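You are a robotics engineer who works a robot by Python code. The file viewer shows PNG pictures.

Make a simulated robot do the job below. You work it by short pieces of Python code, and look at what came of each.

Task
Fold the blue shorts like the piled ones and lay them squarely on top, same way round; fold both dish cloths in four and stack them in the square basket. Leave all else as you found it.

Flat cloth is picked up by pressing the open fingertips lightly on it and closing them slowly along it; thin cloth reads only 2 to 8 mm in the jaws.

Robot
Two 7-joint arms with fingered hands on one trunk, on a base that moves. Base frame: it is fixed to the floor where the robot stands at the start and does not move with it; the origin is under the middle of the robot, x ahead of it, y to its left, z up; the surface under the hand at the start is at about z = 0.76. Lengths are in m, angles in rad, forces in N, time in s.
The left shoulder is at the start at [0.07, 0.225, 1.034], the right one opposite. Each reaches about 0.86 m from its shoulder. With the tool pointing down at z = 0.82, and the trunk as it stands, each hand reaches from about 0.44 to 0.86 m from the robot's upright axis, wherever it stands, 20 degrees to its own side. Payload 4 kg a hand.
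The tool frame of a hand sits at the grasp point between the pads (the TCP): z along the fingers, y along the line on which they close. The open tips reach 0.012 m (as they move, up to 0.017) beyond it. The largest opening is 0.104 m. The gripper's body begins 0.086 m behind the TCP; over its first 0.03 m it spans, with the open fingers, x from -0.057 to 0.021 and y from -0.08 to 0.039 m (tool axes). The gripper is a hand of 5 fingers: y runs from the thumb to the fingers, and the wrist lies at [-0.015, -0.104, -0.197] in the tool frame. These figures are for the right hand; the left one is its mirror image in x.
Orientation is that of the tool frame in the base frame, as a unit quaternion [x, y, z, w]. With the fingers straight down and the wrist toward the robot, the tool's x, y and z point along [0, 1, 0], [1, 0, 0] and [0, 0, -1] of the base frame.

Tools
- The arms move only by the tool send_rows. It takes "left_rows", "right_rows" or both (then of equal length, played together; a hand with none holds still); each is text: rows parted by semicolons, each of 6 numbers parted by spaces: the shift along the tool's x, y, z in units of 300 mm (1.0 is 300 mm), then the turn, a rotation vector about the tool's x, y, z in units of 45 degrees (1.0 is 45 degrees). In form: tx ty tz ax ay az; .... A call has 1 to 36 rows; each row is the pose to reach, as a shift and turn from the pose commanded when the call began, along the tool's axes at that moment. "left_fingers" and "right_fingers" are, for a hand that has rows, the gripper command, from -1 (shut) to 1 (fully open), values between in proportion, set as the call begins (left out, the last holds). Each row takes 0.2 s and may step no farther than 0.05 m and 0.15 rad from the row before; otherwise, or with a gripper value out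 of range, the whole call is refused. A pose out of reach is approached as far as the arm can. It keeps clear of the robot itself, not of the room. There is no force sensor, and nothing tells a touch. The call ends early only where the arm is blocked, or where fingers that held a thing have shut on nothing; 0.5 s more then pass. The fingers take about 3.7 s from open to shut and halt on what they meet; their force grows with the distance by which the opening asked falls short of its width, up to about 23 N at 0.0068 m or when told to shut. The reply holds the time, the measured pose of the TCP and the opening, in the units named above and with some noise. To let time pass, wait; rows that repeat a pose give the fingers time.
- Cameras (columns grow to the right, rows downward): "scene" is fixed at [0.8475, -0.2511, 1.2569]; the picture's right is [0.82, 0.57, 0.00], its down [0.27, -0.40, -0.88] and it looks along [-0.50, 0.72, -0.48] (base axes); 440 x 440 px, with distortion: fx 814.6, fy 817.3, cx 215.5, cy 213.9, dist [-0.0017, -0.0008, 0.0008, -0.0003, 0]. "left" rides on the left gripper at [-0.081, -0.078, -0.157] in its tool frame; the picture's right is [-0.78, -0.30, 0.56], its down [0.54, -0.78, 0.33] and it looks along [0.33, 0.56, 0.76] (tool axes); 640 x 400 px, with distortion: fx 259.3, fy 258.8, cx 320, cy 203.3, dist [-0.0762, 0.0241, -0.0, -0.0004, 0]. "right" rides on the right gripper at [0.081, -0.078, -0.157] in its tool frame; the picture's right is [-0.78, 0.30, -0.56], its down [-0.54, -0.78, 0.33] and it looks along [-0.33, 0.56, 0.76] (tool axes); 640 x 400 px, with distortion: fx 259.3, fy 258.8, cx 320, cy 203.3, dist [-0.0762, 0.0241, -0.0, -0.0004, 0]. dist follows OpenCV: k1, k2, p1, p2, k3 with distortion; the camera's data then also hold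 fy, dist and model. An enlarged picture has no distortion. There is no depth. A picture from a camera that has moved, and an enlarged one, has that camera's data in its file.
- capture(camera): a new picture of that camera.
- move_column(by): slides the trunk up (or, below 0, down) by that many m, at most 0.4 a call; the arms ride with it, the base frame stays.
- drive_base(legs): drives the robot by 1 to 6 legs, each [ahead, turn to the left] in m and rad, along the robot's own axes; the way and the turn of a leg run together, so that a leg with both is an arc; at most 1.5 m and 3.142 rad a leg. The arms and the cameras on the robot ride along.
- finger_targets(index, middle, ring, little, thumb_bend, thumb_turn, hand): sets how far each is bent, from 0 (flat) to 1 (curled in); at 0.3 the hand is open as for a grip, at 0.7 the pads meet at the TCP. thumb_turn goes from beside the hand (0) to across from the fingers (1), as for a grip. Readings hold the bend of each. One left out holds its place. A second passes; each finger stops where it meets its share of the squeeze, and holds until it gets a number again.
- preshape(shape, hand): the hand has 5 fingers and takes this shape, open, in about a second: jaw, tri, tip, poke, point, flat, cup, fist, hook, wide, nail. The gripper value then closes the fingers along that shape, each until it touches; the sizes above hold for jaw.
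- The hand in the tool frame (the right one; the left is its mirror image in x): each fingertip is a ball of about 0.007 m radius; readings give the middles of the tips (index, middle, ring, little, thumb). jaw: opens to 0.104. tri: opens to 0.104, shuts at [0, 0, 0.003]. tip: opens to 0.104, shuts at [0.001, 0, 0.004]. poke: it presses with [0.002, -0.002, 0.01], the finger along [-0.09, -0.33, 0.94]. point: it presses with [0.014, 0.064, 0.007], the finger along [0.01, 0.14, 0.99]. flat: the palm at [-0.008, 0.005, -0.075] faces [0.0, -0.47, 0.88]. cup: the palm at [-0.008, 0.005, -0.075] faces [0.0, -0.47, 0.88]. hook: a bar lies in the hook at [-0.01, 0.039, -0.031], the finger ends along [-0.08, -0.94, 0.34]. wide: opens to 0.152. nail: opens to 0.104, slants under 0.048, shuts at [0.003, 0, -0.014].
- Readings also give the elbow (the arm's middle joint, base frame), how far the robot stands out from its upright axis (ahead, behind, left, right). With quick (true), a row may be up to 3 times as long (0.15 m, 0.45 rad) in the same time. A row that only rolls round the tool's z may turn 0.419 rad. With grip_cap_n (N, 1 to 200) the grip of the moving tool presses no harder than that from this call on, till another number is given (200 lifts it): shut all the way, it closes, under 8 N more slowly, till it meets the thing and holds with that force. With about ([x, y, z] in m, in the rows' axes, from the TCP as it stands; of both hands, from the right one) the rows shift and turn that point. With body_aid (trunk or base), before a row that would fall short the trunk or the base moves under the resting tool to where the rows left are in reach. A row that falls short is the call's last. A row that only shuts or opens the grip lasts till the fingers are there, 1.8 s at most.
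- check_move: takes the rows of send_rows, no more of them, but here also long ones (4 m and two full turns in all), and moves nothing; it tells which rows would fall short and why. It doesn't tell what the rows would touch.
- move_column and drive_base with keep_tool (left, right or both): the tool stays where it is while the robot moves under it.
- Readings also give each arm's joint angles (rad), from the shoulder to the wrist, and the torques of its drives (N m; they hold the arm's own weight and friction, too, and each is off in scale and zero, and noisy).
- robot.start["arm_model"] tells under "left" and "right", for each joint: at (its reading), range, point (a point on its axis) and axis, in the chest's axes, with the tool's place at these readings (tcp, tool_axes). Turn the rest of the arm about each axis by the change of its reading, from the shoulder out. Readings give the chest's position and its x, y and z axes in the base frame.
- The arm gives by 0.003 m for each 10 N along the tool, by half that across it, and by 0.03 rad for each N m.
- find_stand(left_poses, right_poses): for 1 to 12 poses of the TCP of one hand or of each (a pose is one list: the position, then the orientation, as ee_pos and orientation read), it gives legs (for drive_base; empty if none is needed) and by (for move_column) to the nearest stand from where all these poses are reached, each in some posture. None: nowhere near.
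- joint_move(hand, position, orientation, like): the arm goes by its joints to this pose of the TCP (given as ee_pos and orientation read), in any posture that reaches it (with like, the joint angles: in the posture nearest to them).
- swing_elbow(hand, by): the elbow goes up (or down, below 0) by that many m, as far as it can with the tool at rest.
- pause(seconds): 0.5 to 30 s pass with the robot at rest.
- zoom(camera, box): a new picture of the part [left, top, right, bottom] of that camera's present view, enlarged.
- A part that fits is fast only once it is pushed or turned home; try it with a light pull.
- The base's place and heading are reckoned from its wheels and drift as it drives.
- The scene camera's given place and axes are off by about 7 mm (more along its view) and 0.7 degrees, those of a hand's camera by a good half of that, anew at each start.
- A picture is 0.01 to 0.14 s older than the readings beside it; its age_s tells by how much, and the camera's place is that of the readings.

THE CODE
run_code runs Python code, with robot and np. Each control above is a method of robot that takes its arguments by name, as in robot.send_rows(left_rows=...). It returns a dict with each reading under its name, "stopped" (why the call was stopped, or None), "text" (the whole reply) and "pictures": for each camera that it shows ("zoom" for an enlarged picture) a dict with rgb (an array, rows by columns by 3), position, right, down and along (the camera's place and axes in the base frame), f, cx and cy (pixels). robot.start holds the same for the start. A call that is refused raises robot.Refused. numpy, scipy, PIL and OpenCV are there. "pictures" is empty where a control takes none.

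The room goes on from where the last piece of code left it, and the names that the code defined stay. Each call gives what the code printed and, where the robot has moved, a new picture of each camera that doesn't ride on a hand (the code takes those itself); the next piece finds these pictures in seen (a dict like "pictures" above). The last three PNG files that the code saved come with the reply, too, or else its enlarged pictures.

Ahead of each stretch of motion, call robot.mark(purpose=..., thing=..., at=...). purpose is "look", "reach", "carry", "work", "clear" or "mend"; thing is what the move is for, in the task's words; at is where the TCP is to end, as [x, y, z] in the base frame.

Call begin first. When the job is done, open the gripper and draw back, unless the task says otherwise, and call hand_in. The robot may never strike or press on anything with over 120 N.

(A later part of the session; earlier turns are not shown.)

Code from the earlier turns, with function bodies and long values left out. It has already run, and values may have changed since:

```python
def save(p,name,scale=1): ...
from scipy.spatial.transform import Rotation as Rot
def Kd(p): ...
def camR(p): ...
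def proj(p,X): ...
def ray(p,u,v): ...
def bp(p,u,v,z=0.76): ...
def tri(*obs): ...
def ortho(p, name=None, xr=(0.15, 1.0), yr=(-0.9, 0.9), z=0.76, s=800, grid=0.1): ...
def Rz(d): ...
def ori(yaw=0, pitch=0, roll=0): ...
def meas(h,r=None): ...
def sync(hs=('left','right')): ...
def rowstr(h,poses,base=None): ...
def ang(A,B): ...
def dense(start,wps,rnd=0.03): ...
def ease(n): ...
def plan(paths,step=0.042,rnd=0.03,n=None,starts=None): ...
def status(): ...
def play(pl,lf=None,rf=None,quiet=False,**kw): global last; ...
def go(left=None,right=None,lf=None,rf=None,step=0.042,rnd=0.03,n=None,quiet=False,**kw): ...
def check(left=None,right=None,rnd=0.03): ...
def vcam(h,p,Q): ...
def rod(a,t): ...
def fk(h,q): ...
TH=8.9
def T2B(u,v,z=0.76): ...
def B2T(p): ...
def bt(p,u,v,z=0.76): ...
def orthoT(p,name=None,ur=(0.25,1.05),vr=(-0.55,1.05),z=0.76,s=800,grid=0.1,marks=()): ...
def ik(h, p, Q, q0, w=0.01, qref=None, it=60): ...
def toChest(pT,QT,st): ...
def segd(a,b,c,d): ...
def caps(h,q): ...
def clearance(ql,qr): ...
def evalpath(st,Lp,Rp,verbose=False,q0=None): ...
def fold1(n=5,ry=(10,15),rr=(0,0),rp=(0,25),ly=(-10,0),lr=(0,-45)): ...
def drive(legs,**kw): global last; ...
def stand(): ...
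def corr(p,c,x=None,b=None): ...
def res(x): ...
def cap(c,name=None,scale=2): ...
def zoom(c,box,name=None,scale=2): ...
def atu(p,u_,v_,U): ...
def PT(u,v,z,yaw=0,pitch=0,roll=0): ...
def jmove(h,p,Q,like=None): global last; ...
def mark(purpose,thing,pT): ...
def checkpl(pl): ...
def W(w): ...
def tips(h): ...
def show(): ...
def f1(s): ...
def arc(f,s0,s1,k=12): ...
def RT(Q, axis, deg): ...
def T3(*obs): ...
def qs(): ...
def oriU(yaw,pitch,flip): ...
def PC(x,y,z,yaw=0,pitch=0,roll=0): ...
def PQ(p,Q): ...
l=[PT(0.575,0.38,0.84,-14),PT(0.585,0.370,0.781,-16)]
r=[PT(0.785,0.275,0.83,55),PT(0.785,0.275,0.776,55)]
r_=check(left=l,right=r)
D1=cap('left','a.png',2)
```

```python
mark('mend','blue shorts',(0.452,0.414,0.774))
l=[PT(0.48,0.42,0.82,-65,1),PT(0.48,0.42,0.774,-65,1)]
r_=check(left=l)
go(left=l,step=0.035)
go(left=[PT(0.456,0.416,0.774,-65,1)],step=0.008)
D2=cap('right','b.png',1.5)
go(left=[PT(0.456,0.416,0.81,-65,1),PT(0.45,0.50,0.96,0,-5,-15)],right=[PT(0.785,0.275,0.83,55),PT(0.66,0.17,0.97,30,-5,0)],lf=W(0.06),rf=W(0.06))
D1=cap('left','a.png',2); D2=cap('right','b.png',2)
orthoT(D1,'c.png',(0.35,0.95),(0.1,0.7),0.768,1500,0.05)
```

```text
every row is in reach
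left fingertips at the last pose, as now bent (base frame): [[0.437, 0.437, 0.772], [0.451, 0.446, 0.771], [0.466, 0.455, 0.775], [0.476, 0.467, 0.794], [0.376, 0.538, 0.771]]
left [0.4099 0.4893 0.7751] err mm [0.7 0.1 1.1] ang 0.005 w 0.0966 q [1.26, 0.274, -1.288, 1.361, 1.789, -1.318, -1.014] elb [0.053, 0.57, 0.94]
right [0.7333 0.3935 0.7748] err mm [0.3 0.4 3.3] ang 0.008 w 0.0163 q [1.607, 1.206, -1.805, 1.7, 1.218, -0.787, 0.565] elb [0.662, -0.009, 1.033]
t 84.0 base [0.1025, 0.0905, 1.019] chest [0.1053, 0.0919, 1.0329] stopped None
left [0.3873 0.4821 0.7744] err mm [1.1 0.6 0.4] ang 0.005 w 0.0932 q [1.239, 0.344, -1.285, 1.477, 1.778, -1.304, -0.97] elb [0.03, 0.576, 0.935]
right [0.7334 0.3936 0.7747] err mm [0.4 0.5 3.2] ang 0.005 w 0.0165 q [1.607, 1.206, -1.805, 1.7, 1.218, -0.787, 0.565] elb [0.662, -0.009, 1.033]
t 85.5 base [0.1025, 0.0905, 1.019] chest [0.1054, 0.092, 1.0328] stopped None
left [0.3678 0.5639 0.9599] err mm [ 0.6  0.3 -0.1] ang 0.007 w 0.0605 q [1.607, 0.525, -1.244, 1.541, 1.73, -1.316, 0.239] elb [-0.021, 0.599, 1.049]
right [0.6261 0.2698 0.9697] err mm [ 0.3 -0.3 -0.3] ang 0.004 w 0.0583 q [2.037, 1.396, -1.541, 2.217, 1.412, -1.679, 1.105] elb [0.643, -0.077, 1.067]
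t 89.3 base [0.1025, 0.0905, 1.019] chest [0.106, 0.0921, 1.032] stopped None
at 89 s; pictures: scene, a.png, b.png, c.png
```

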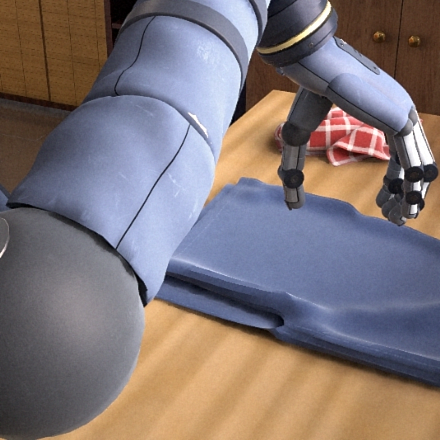

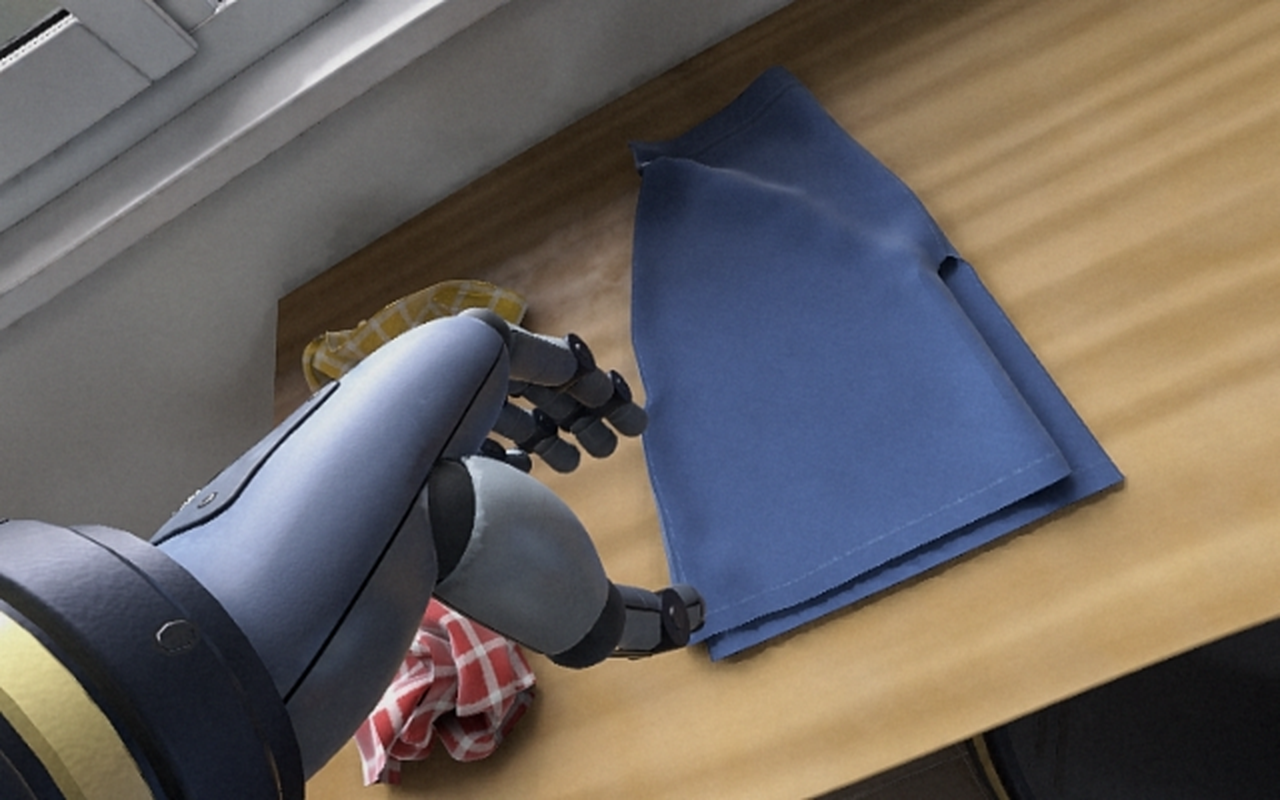

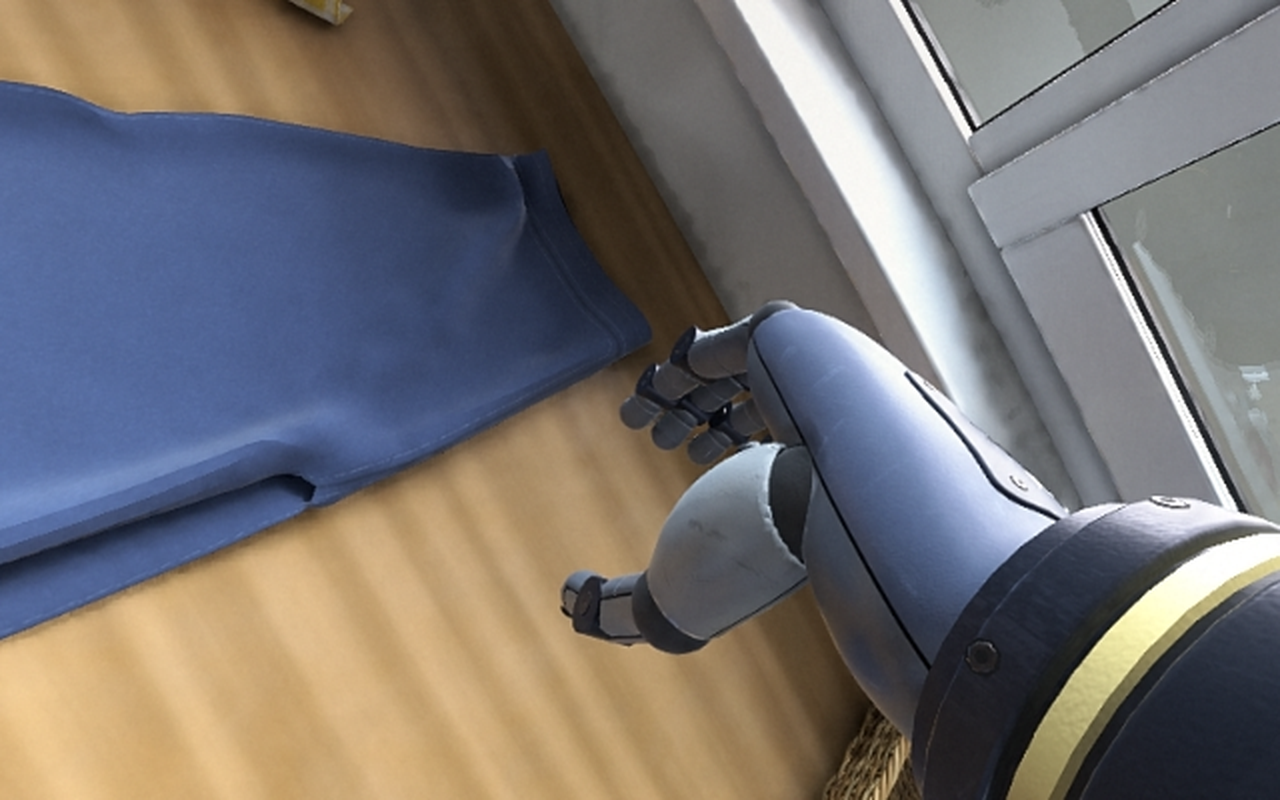

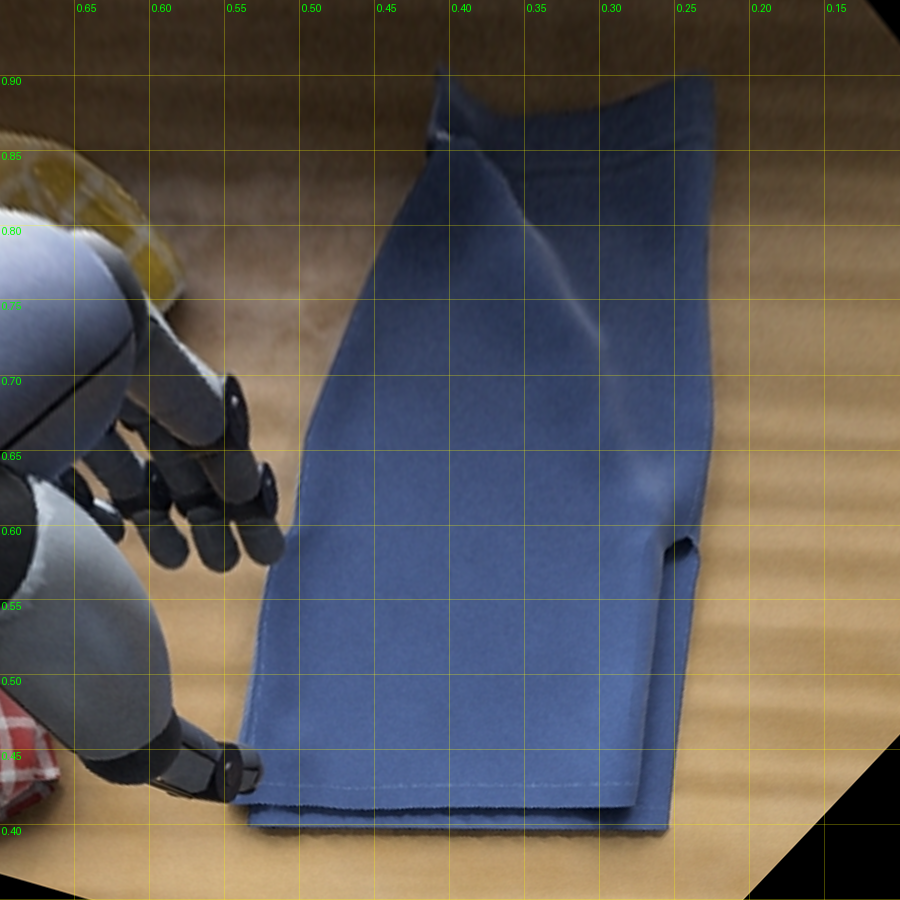

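```python
E1=zoom('right',[220,50,350,200],'a.png',2)
orthoT(E1,'b.png',(0.75,0.92),(0.19,0.47),0.768,4000,0.02)
def oriV(yaw,flip,pitch=0): return Rot.from_euler('y',-flip,degrees=True).as_matrix()@ori(yaw,pitch,0)
def f2T(s):
    a=np.pi*s; u=0.61+0.213*np.cos(a); z=0.774+0.033*s+0.172*np.sin(a); fl=55*np.clip((s-0.35)/0.65,0,1)
    return ([u,0.408,z],oriV(-20,fl)),([u+0.002,0.252,z],oriV(30,fl))
for st,ss in [((0.16,0.103,20,0),(0,0.25,0.5,0.6)),((0.165,0.10,15,0),(0,0.25,0.5,0.6)),((-0.075,0.017,20,0),(0.45,0.6,0.8,1.0)),((-0.03,0.035,20,0),(0.45,0.6,0.8,1.0))]:
    o=[f2T(s) for s in ss]
    if ss[0]==0: o=[(([0.842,0.401,0.774],ori(-20)),([0.842,0.262,0.774],ori(30)))]+o
    print(st); evalpath(st,[a for a,b in o],[b for a,b in o],True,qs())
```

```text
(0.16, 0.103, 20, 0)
[ 1.37  0.17 -1.28  0.71  1.38 -0.95 -0.23] [ 1.43  0.41 -1.54  1.27  1.   -1.03  0.83] 0.000 0.000 clr -0.001 0.280
[ 1.33  0.26 -1.24  0.87  1.32 -0.98 -0.15] [ 1.38  0.46 -1.46  1.37  0.93 -1.1   0.85] 0.000 0.000 clr 0.016 0.291
[ 1.49  0.46 -1.21  1.28  1.35 -1.21  0.09] [ 1.63  0.51 -1.45  1.62  1.11 -1.34  0.98] 0.000 0.000 clr 0.016 0.308
[ 1.49  0.94 -1.13  2.07  1.3  -1.17  0.43] [ 2.08  0.42 -1.7   2.13  1.16 -1.47  1.56] 0.000 0.000 clr 0.016 0.146
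[ 1.4   1.2  -1.08  2.38  1.19 -1.02  0.54] [ 2.29  0.21 -1.81  2.3   1.18 -1.52  1.9 ] 0.000 0.000 clr 0.016 0.060
(0.165, 0.1, 15, 0)
[ 1.34  0.37 -1.29  0.93  1.34 -0.96 -0.1 ] [ 1.44  0.26 -1.54  1.16  1.02 -1.02  0.78] 0.000 0.000 clr -0.001 0.295
[ 1.3   0.44 -1.24  1.06  1.29 -0.99 -0.05] [ 1.38  0.31 -1.46  1.28  0.93 -1.09  0.81] 0.000 0.000 clr 0.016 0.301
[ 1.48  0.63 -1.22  1.41  1.36 -1.22  0.14] [ 1.63  0.37 -1.45  1.54  1.11 -1.32  0.94] 0.000 0.000 clr 0.016 0.296
[ 1.48  1.1  -1.11  2.15  1.32 -1.16  0.45] [ 2.05  0.31 -1.67  2.07  1.15 -1.44  1.53] 0.000 0.000 clr 0.016 0.142
[ 1.39  1.38 -1.06  2.45  1.23 -0.98  0.55] [ 2.26  0.13 -1.77  2.24  1.16 -1.49  1.86] 0.000 0.000 clr 0.016 0.056
(-0.075, 0.017, 20, 0)
[ 1.71  0.03 -1.1   0.13  1.55 -1.08 -0.7 ] [ 1.72  0.12 -1.47  0.87  1.11 -1.15  0.62] 0.008 0.000 clr 0.012 0.260
[ 1.43  0.67 -1.1   1.37  1.33 -0.92 -0.09] [ 1.74  0.26 -1.57  1.51  0.79 -1.33  1.11] 0.000 0.000 clr 0.016 0.276
[ 1.04  1.09 -1.03  1.96  0.9  -0.48  0.27] [ 1.81  0.12 -1.88  1.91  0.5  -1.63  1.62] 0.000 0.000 clr 0.016 0.177
[ 0.2   0.95 -0.48  1.97  0.08 -0.06  0.57] [ 0.82  0.1  -1.48  1.84 -0.71 -1.69  0.97] 0.000 0.000 clr 0.016 0.117
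(-0.03, 0.035, 20, 0)
[ 1.6   0.34 -1.18  0.81  1.47 -1.11 -0.29] [ 1.74  0.25 -1.51  1.19  1.09 -1.23  0.81] 0.000 0.000 clr 0.016 0.293
[ 1.43  0.79 -1.14  1.61  1.29 -0.92  0.07] [ 1.81  0.31 -1.62  1.71  0.83 -1.41  1.25] 0.000 0.000 clr 0.016 0.250
[ 1.03  1.22 -1.07  2.14  0.74 -0.48  0.49] [ 2.    0.03 -2.01  2.04  0.67 -1.66  1.86] 0.000 0.000 clr 0.016 0.129
[-0.02  0.99 -0.35  2.12 -0.39 -0.09  1.01] [ 1.81 -0.36 -2.35  1.95  0.53 -1.98  2.18] 0.000 0.002 clr 0.016 0.075
at 89 s; pictures: a.png, b.png
```

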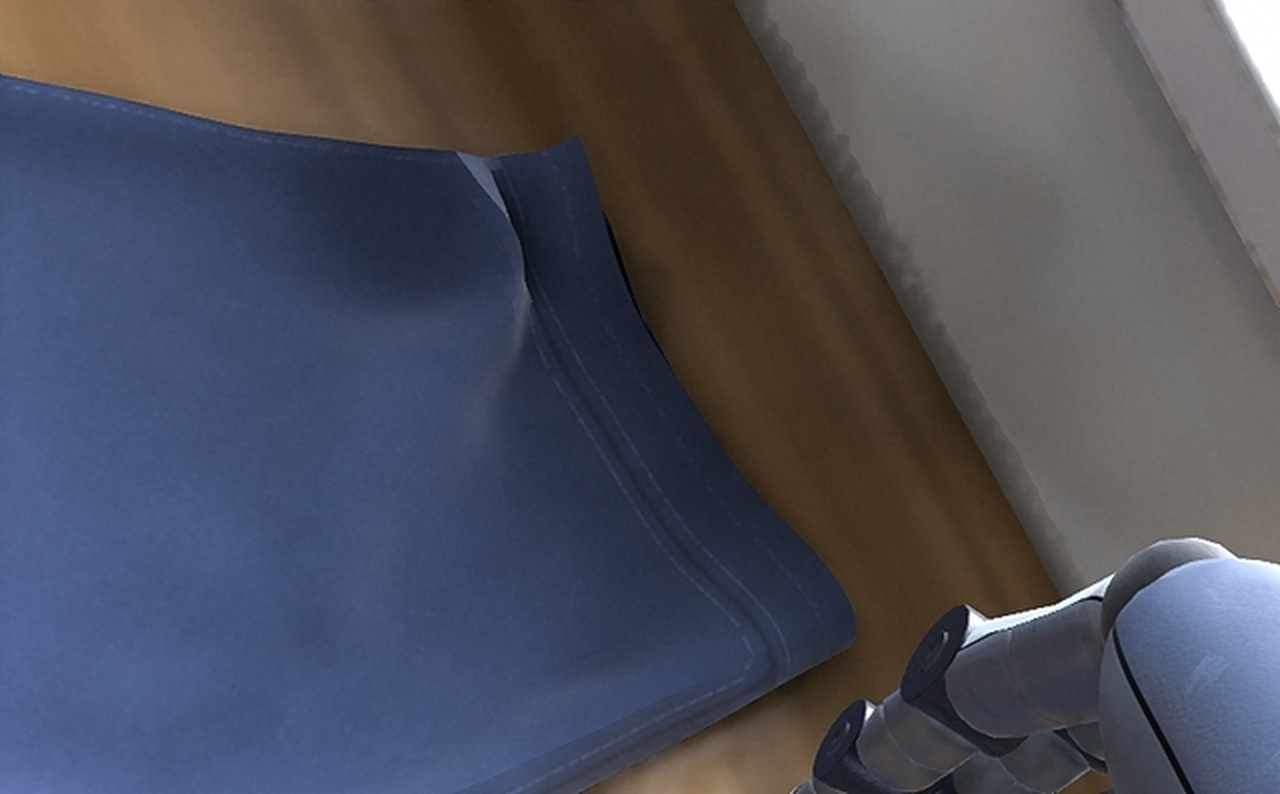

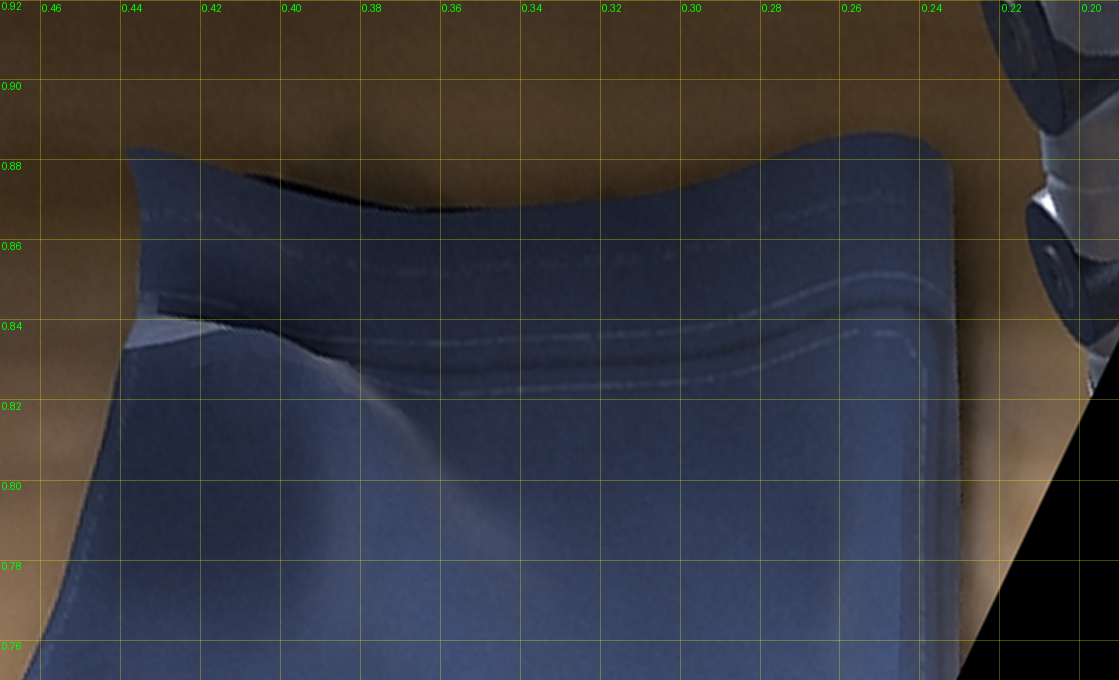

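```python
mark('reach','blue shorts',(0.835,0.40,0.80))
drive([[0.052,np.radians(-31.5)]])
D1=cap('left','c.png',2)
l=[PT(0.80,0.41,0.87,-22),PT(0.834,0.402,0.815,-25)]
r=[PT(0.78,0.20,0.89,30),PT(0.834,0.260,0.815,35)]
r_=check(left=l,right=r)
if 'every row is in reach' in r_['text']:
    go(left=l,right=r,lf=W(0.042),rf=W(0.042))
    D1=cap('left','a.png',2); D2=cap('right','b.png',2)
```

```text
left [0.6157 0.3826 0.9598] err mm [0. 0. 0.] ang 0.000 w 0.0605 q [1.606, 0.525, -1.244, 1.539, 1.728, -1.318, 0.237] elb [0.306, 0.62, 1.049]
right [ 0.676  -0.0036  0.9698] err mm [0. 0. 0.] ang 0.000 w 0.0583 q [2.035, 1.395, -1.539, 2.217, 1.414, -1.679, 1.105] elb [0.506, -0.306, 1.067]
t 91.7 base [0.1407, 0.1263, 0.453] chest [0.1419, 0.1245, 1.032] stopped None
stand (np.float64(0.1595), np.float64(0.101), np.float64(17.05), np.float64(-0.0015))
every row is in reach
left fingertips at the last pose, as now bent (base frame): [[0.795, 0.51, 0.811], [0.8, 0.526, 0.811], [0.805, 0.542, 0.815], [0.812, 0.556, 0.827], [0.725, 0.537, 0.812]]
right fingertips at the last pose, as now bent (base frame): [[0.806, 0.416, 0.811], [0.818, 0.404, 0.811], [0.83, 0.393, 0.815], [0.842, 0.383, 0.827], [0.756, 0.359, 0.812]]
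left [0.7614 0.5269 0.8154] err mm [-0.4  0.7  0.4] ang 0.005 w 0.0423 q [1.435, 0.319, -1.316, 0.869, 1.484, -1.012, -0.248] elb [0.354, 0.573, 0.994]
right [0.7839 0.3861 0.8147] err mm [ 0.2  0.2 -0.3] ang 0.002 w 0.0417 q [1.59, 0.349, -1.669, 1.243, 1.206, -0.97, 0.721] elb [0.629, 0.007, 1.036]
t 95.3 base [0.1407, 0.1263, 0.453] chest [0.142, 0.1247, 1.0323] stopped None
at 95 s; pictures: scene, c.png, a.png, b.png
```

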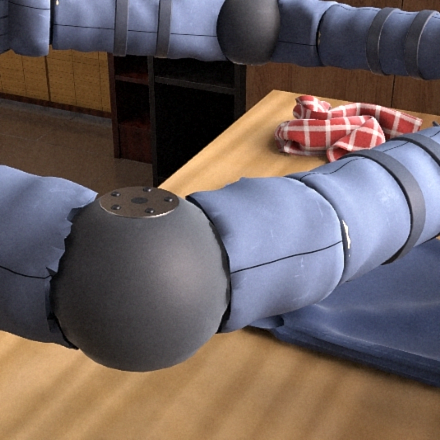

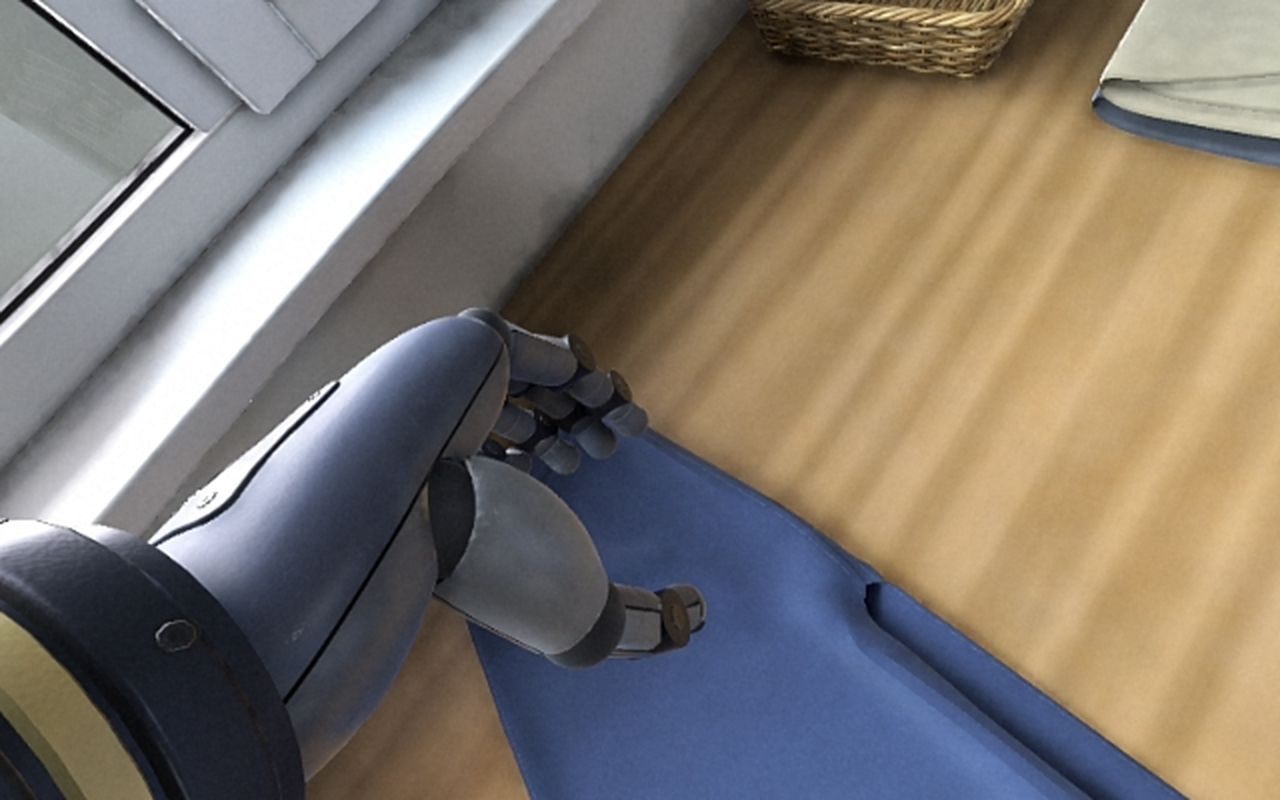

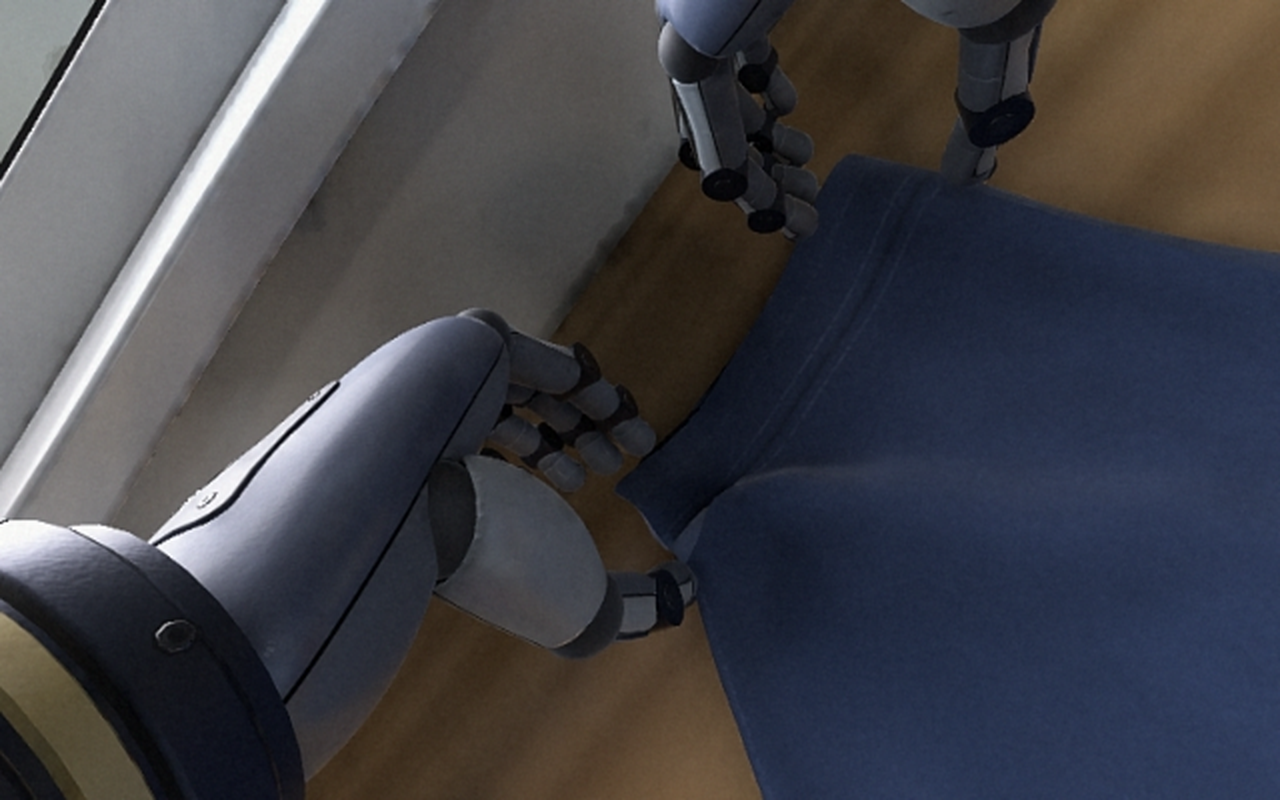

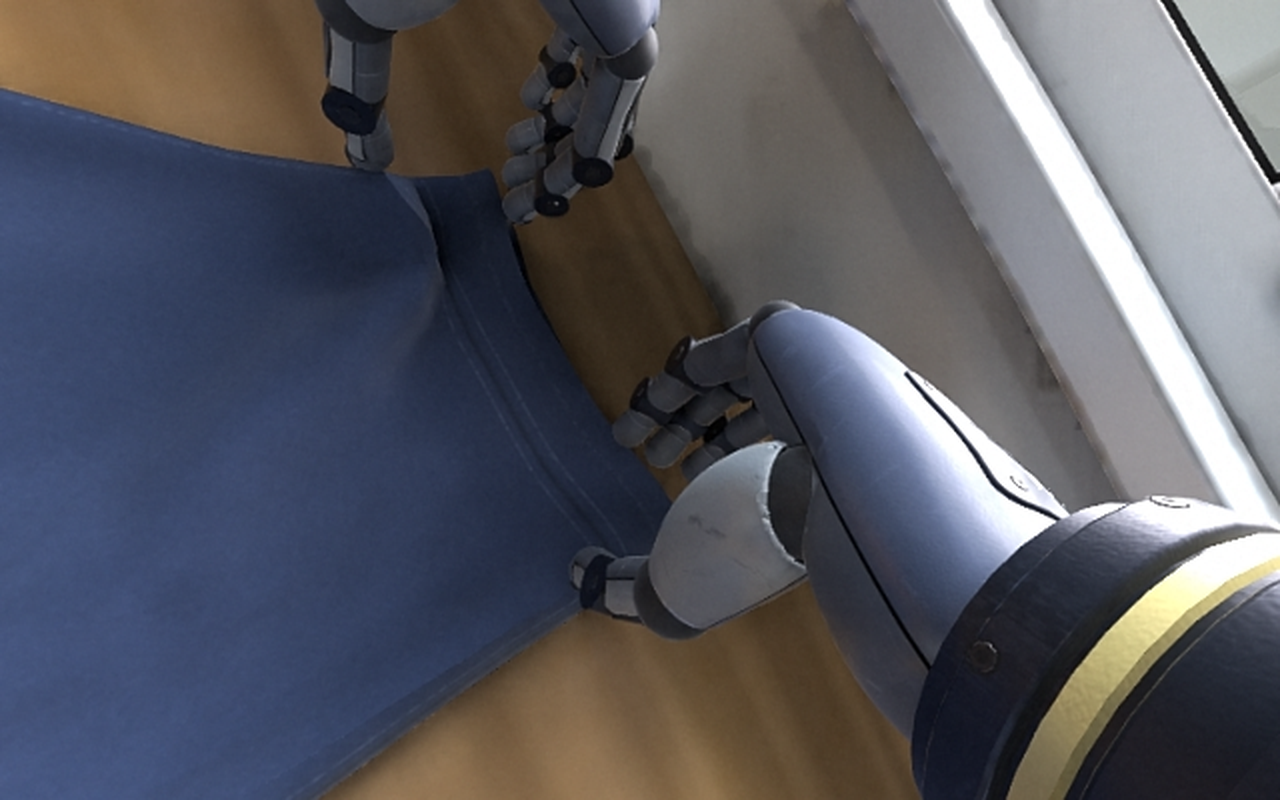

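```python
print('corner',T3((D1,308.5,245),(D2,246,85.5)),'edge cross',T3((D1,363.5,183),(D2,269,155)))
print(bt(D1,425,77.5,0.783))
tp=[t for h in ('left','right') for t in tips(h)[[0,1,2,4]]]
orthoT(D1,'a.png',(0.75,0.92),(0.19,0.47),0.778,4000,0.02,marks=tp)
orthoT(D2,'b.png',(0.75,0.92),(0.19,0.47),0.778,4000,0.02,marks=tp)
```

```text
corner (array([0.8539, 0.409 , 0.8029]), np.float64(0.001)) edge cross (array([0.8431, 0.3426, 0.8043]), np.float64(0.0024))
[0.8742 0.2292 0.783 ]
at 95 s; pictures: a.png, b.png
```

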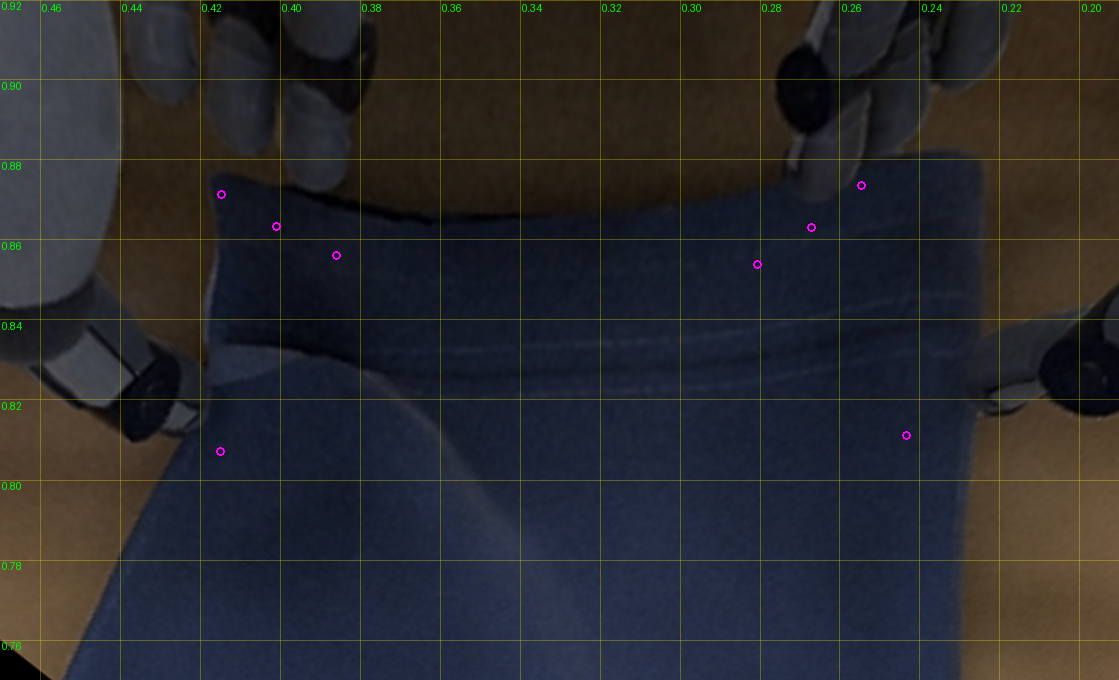

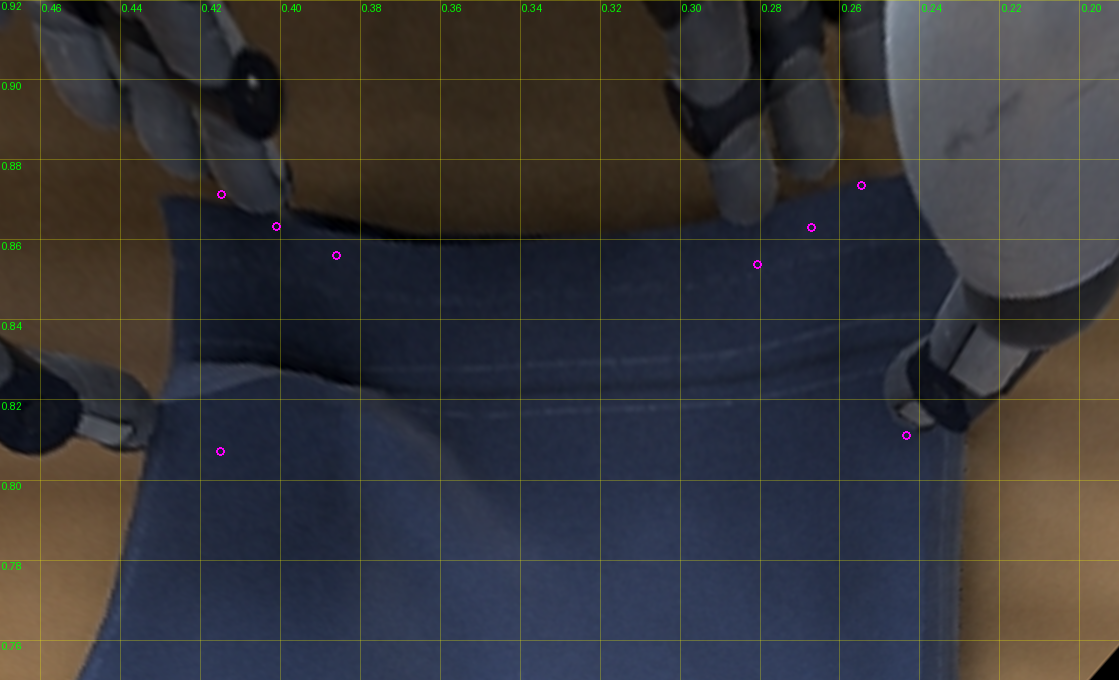

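```python
mark('reach','blue shorts',(0.834,0.40,0.772))
go(left=[PT(0.826,0.399,0.80,-25,1),PT(0.834,0.400,0.7715,-25,1)],right=[PT(0.834,0.261,0.7715,35,1)],step=0.014,rnd=0.01)
show()
E1=zoom('left',[260,170,420,340],'a.png',1.2)
mark('work','blue shorts',(0.82,0.406,0.772))
go(left=[PT(0.821,0.406,0.7715,-25,1)],right=[PT(0.822,0.253,0.7715,35,1)],n=8,lf=-1,rf=-1,grip_cap_n=10)
show()
D1=cap('left','b.png',2); D2=cap('right','c.png',2)
```

```text
left [0.761  0.5239 0.7763] err mm [-1.1 -0.3  4.8] ang 0.006 w 0.0417 q [1.361, 0.318, -1.311, 0.866, 1.457, -0.937, -0.267] elb [0.351, 0.571, 0.971]
right [0.7834 0.3869 0.776 ] err mm [-0.2  0.   4.5] ang 0.007 w 0.0417 q [1.518, 0.346, -1.686, 1.239, 1.115, -0.904, 0.77] elb [0.629, 0.007, 1.014]
t 96.8 base [0.1406, 0.1263, 0.453] chest [0.1403, 0.1239, 1.0325] stopped None
left T [0.8329 0.3999 0.7763] w 0.0417 bend [0.55, 0.54, 0.54, 0.54, 0.54, 1.0] tq [16.96, 1.47, 3.52, 1.57, -0.27, 0.38, 0.04]
   tips [[-0.0069, 0.0264, 0.0038], [0.0108, 0.0279, 0.0038], [0.0267, 0.0289, -0.0005], [0.043, 0.0311, -0.0123], [-0.0004, -0.0299, 0.003]]
   tipz [0.766  0.7661 0.7705 0.7824 0.7657]
right T [0.8338 0.261  0.776 ] w 0.0417 bend [0.54, 0.54, 0.54, 0.54, 0.54, 1.0] tq [21.93, -0.44, 5.13, -0.46, -0.15, 0.03, -0.1]
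   tips [[0.0055, 0.0278, 0.0039], [-0.011, 0.0277, 0.0037], [-0.0272, 0.0291, 0.0002], [-0.0429, 0.0314, -0.0127], [-0.0006, -0.0286, 0.0024]]
   tipz [0.7657 0.7659 0.7695 0.7825 0.766 ]
left [0.7492 0.5244 0.7777] err mm [ 0.9 -3.7  6.2] ang 0.012 w 0.006 q [1.365, 0.375, -1.344, 0.96, 1.468, -0.922, -0.223] elb [0.339, 0.585, 0.972]
right [0.772  0.3789 0.7768] err mm [-1.   1.8  5.3] ang 0.009 w 0.0083 q [1.52, 0.387, -1.684, 1.323, 1.084, -0.915, 0.817] elb [0.631, -0.006, 1.014]
t 98.9 base [0.1406, 0.1263, 0.453] chest [0.1406, 0.1238, 1.0323] stopped None
left T [0.8213 0.4022 0.7777] w 0.006 bend [0.61, 0.64, 0.71, 0.71, 0.69, 1.0] tq [15.97, 4.44, 2.89, -0.88, -0.89, -0.51, -0.14]
   tips [[-0.0075, 0.0186, 0.0044], [0.0113, 0.0132, 0.0059], [0.0278, 0.0027, 0.0001], [0.0422, 0.0048, -0.0123], [0.0006, -0.0114, 0.0034]]
   tipz [0.7668 0.7652 0.7707 0.7832 0.767 ]
right T [0.8213 0.2549 0.7768] w 0.0083 bend [0.57, 0.63, 0.71, 0.72, 0.7, 1.0] tq [19.13, 1.14, 3.34, -0.84, 0.06, -1.09, -0.18]
   tips [[0.0067, 0.0231, 0.0054], [-0.0108, 0.0163, 0.0047], [-0.0279, 0.0003, 0.0016], [-0.0442, 0.0021, -0.0122], [0.0016, -0.009, 0.0028]]
   tipz [0.765  0.7655 0.7682 0.782  0.7668]
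at 100 s; pictures: scene, a.png, b.png, c.png
```

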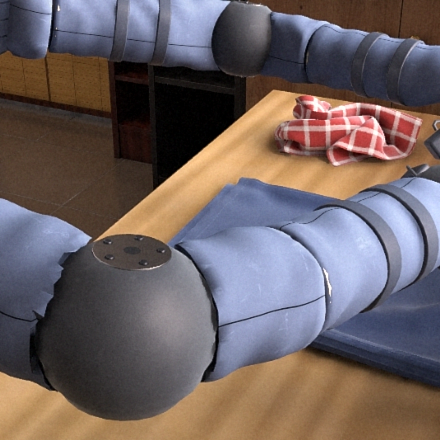

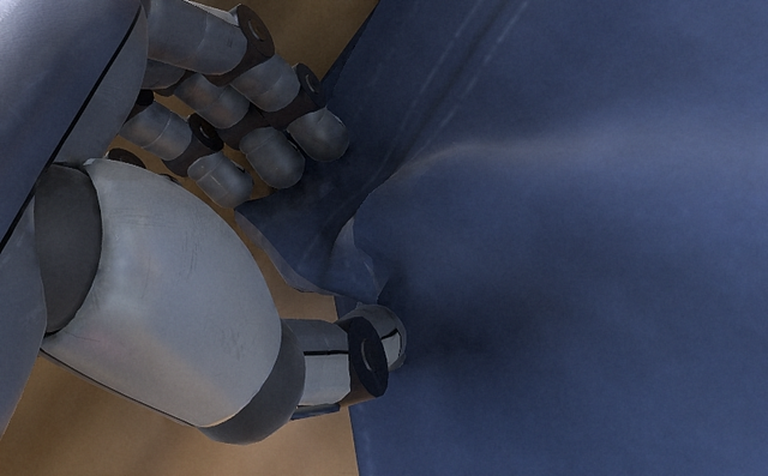

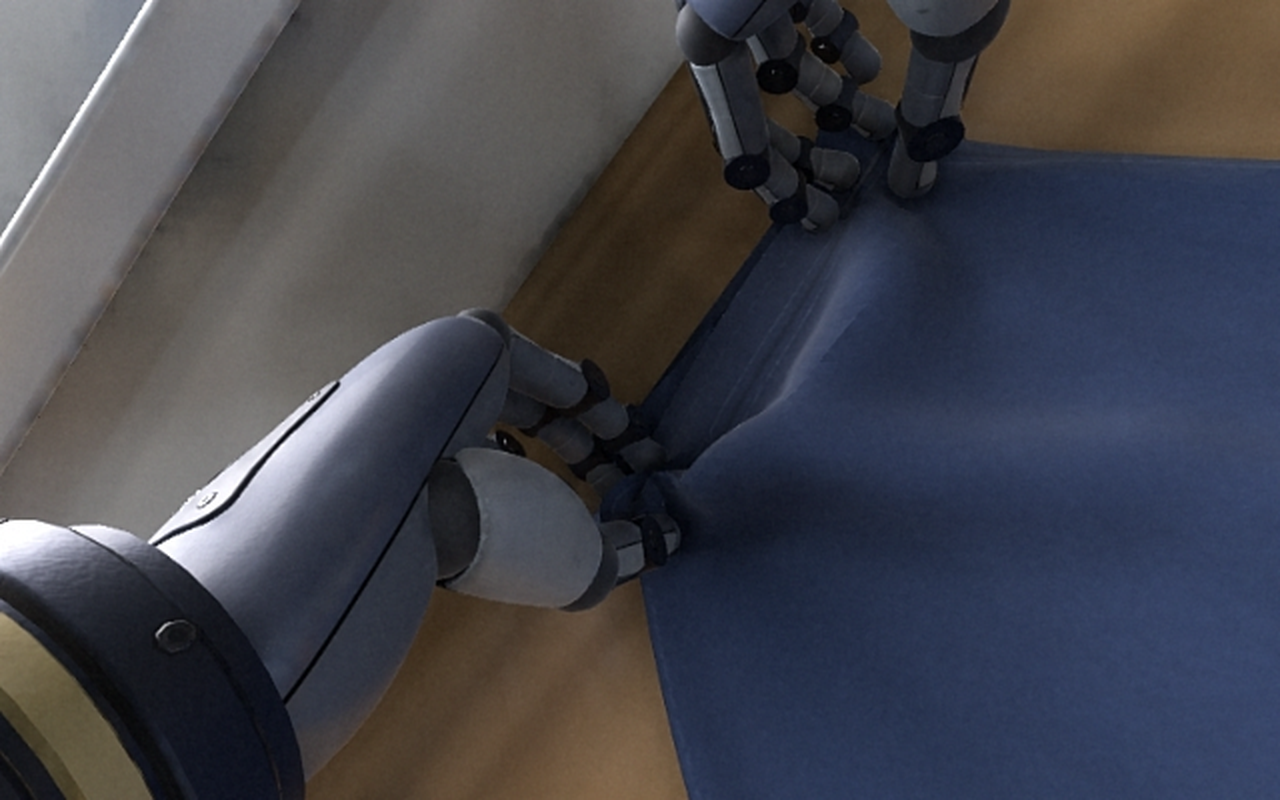

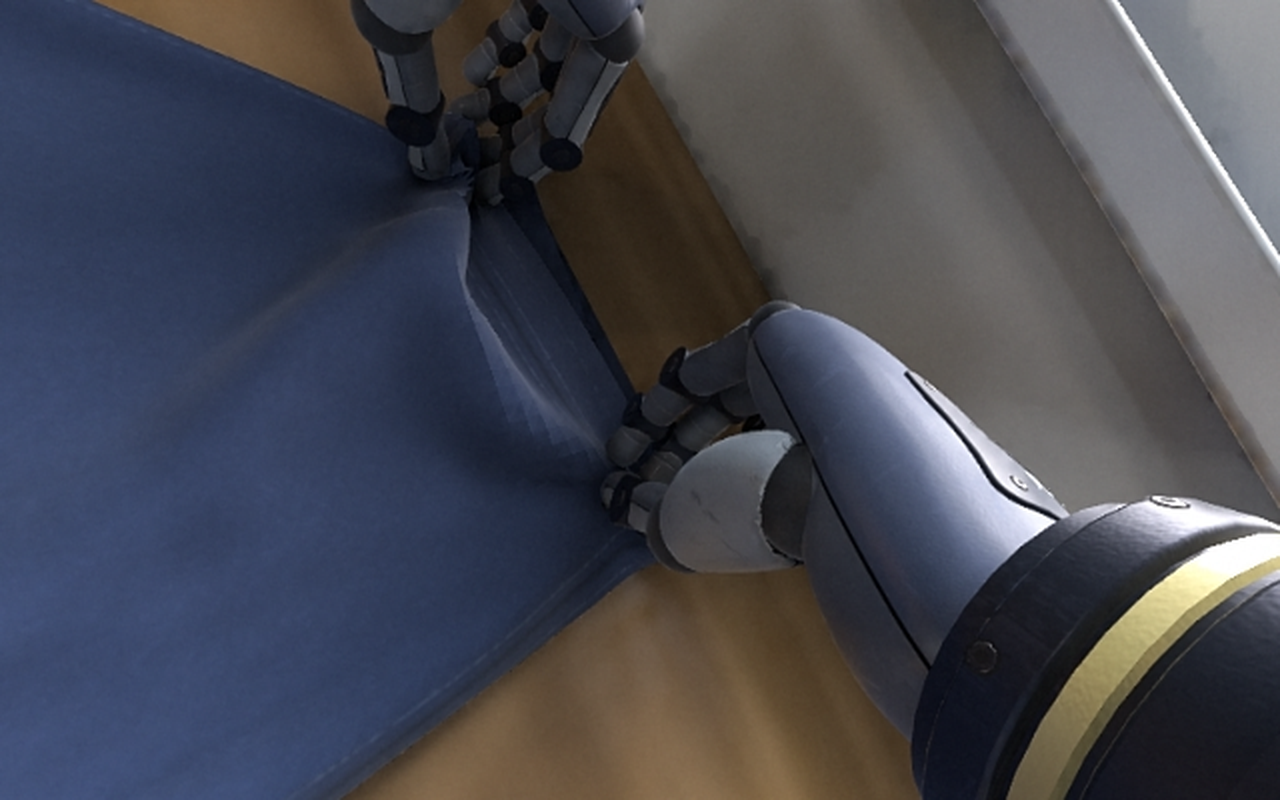

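```python
E1=zoom('left',[280,170,400,300],'a.png',2)
E2=zoom('right',[190,30,330,140],'b.png',2)
E3=zoom('left',[370,30,500,140],'c.png',2)
```

```text
at 100 s; pictures: a.png, b.png, c.png
```

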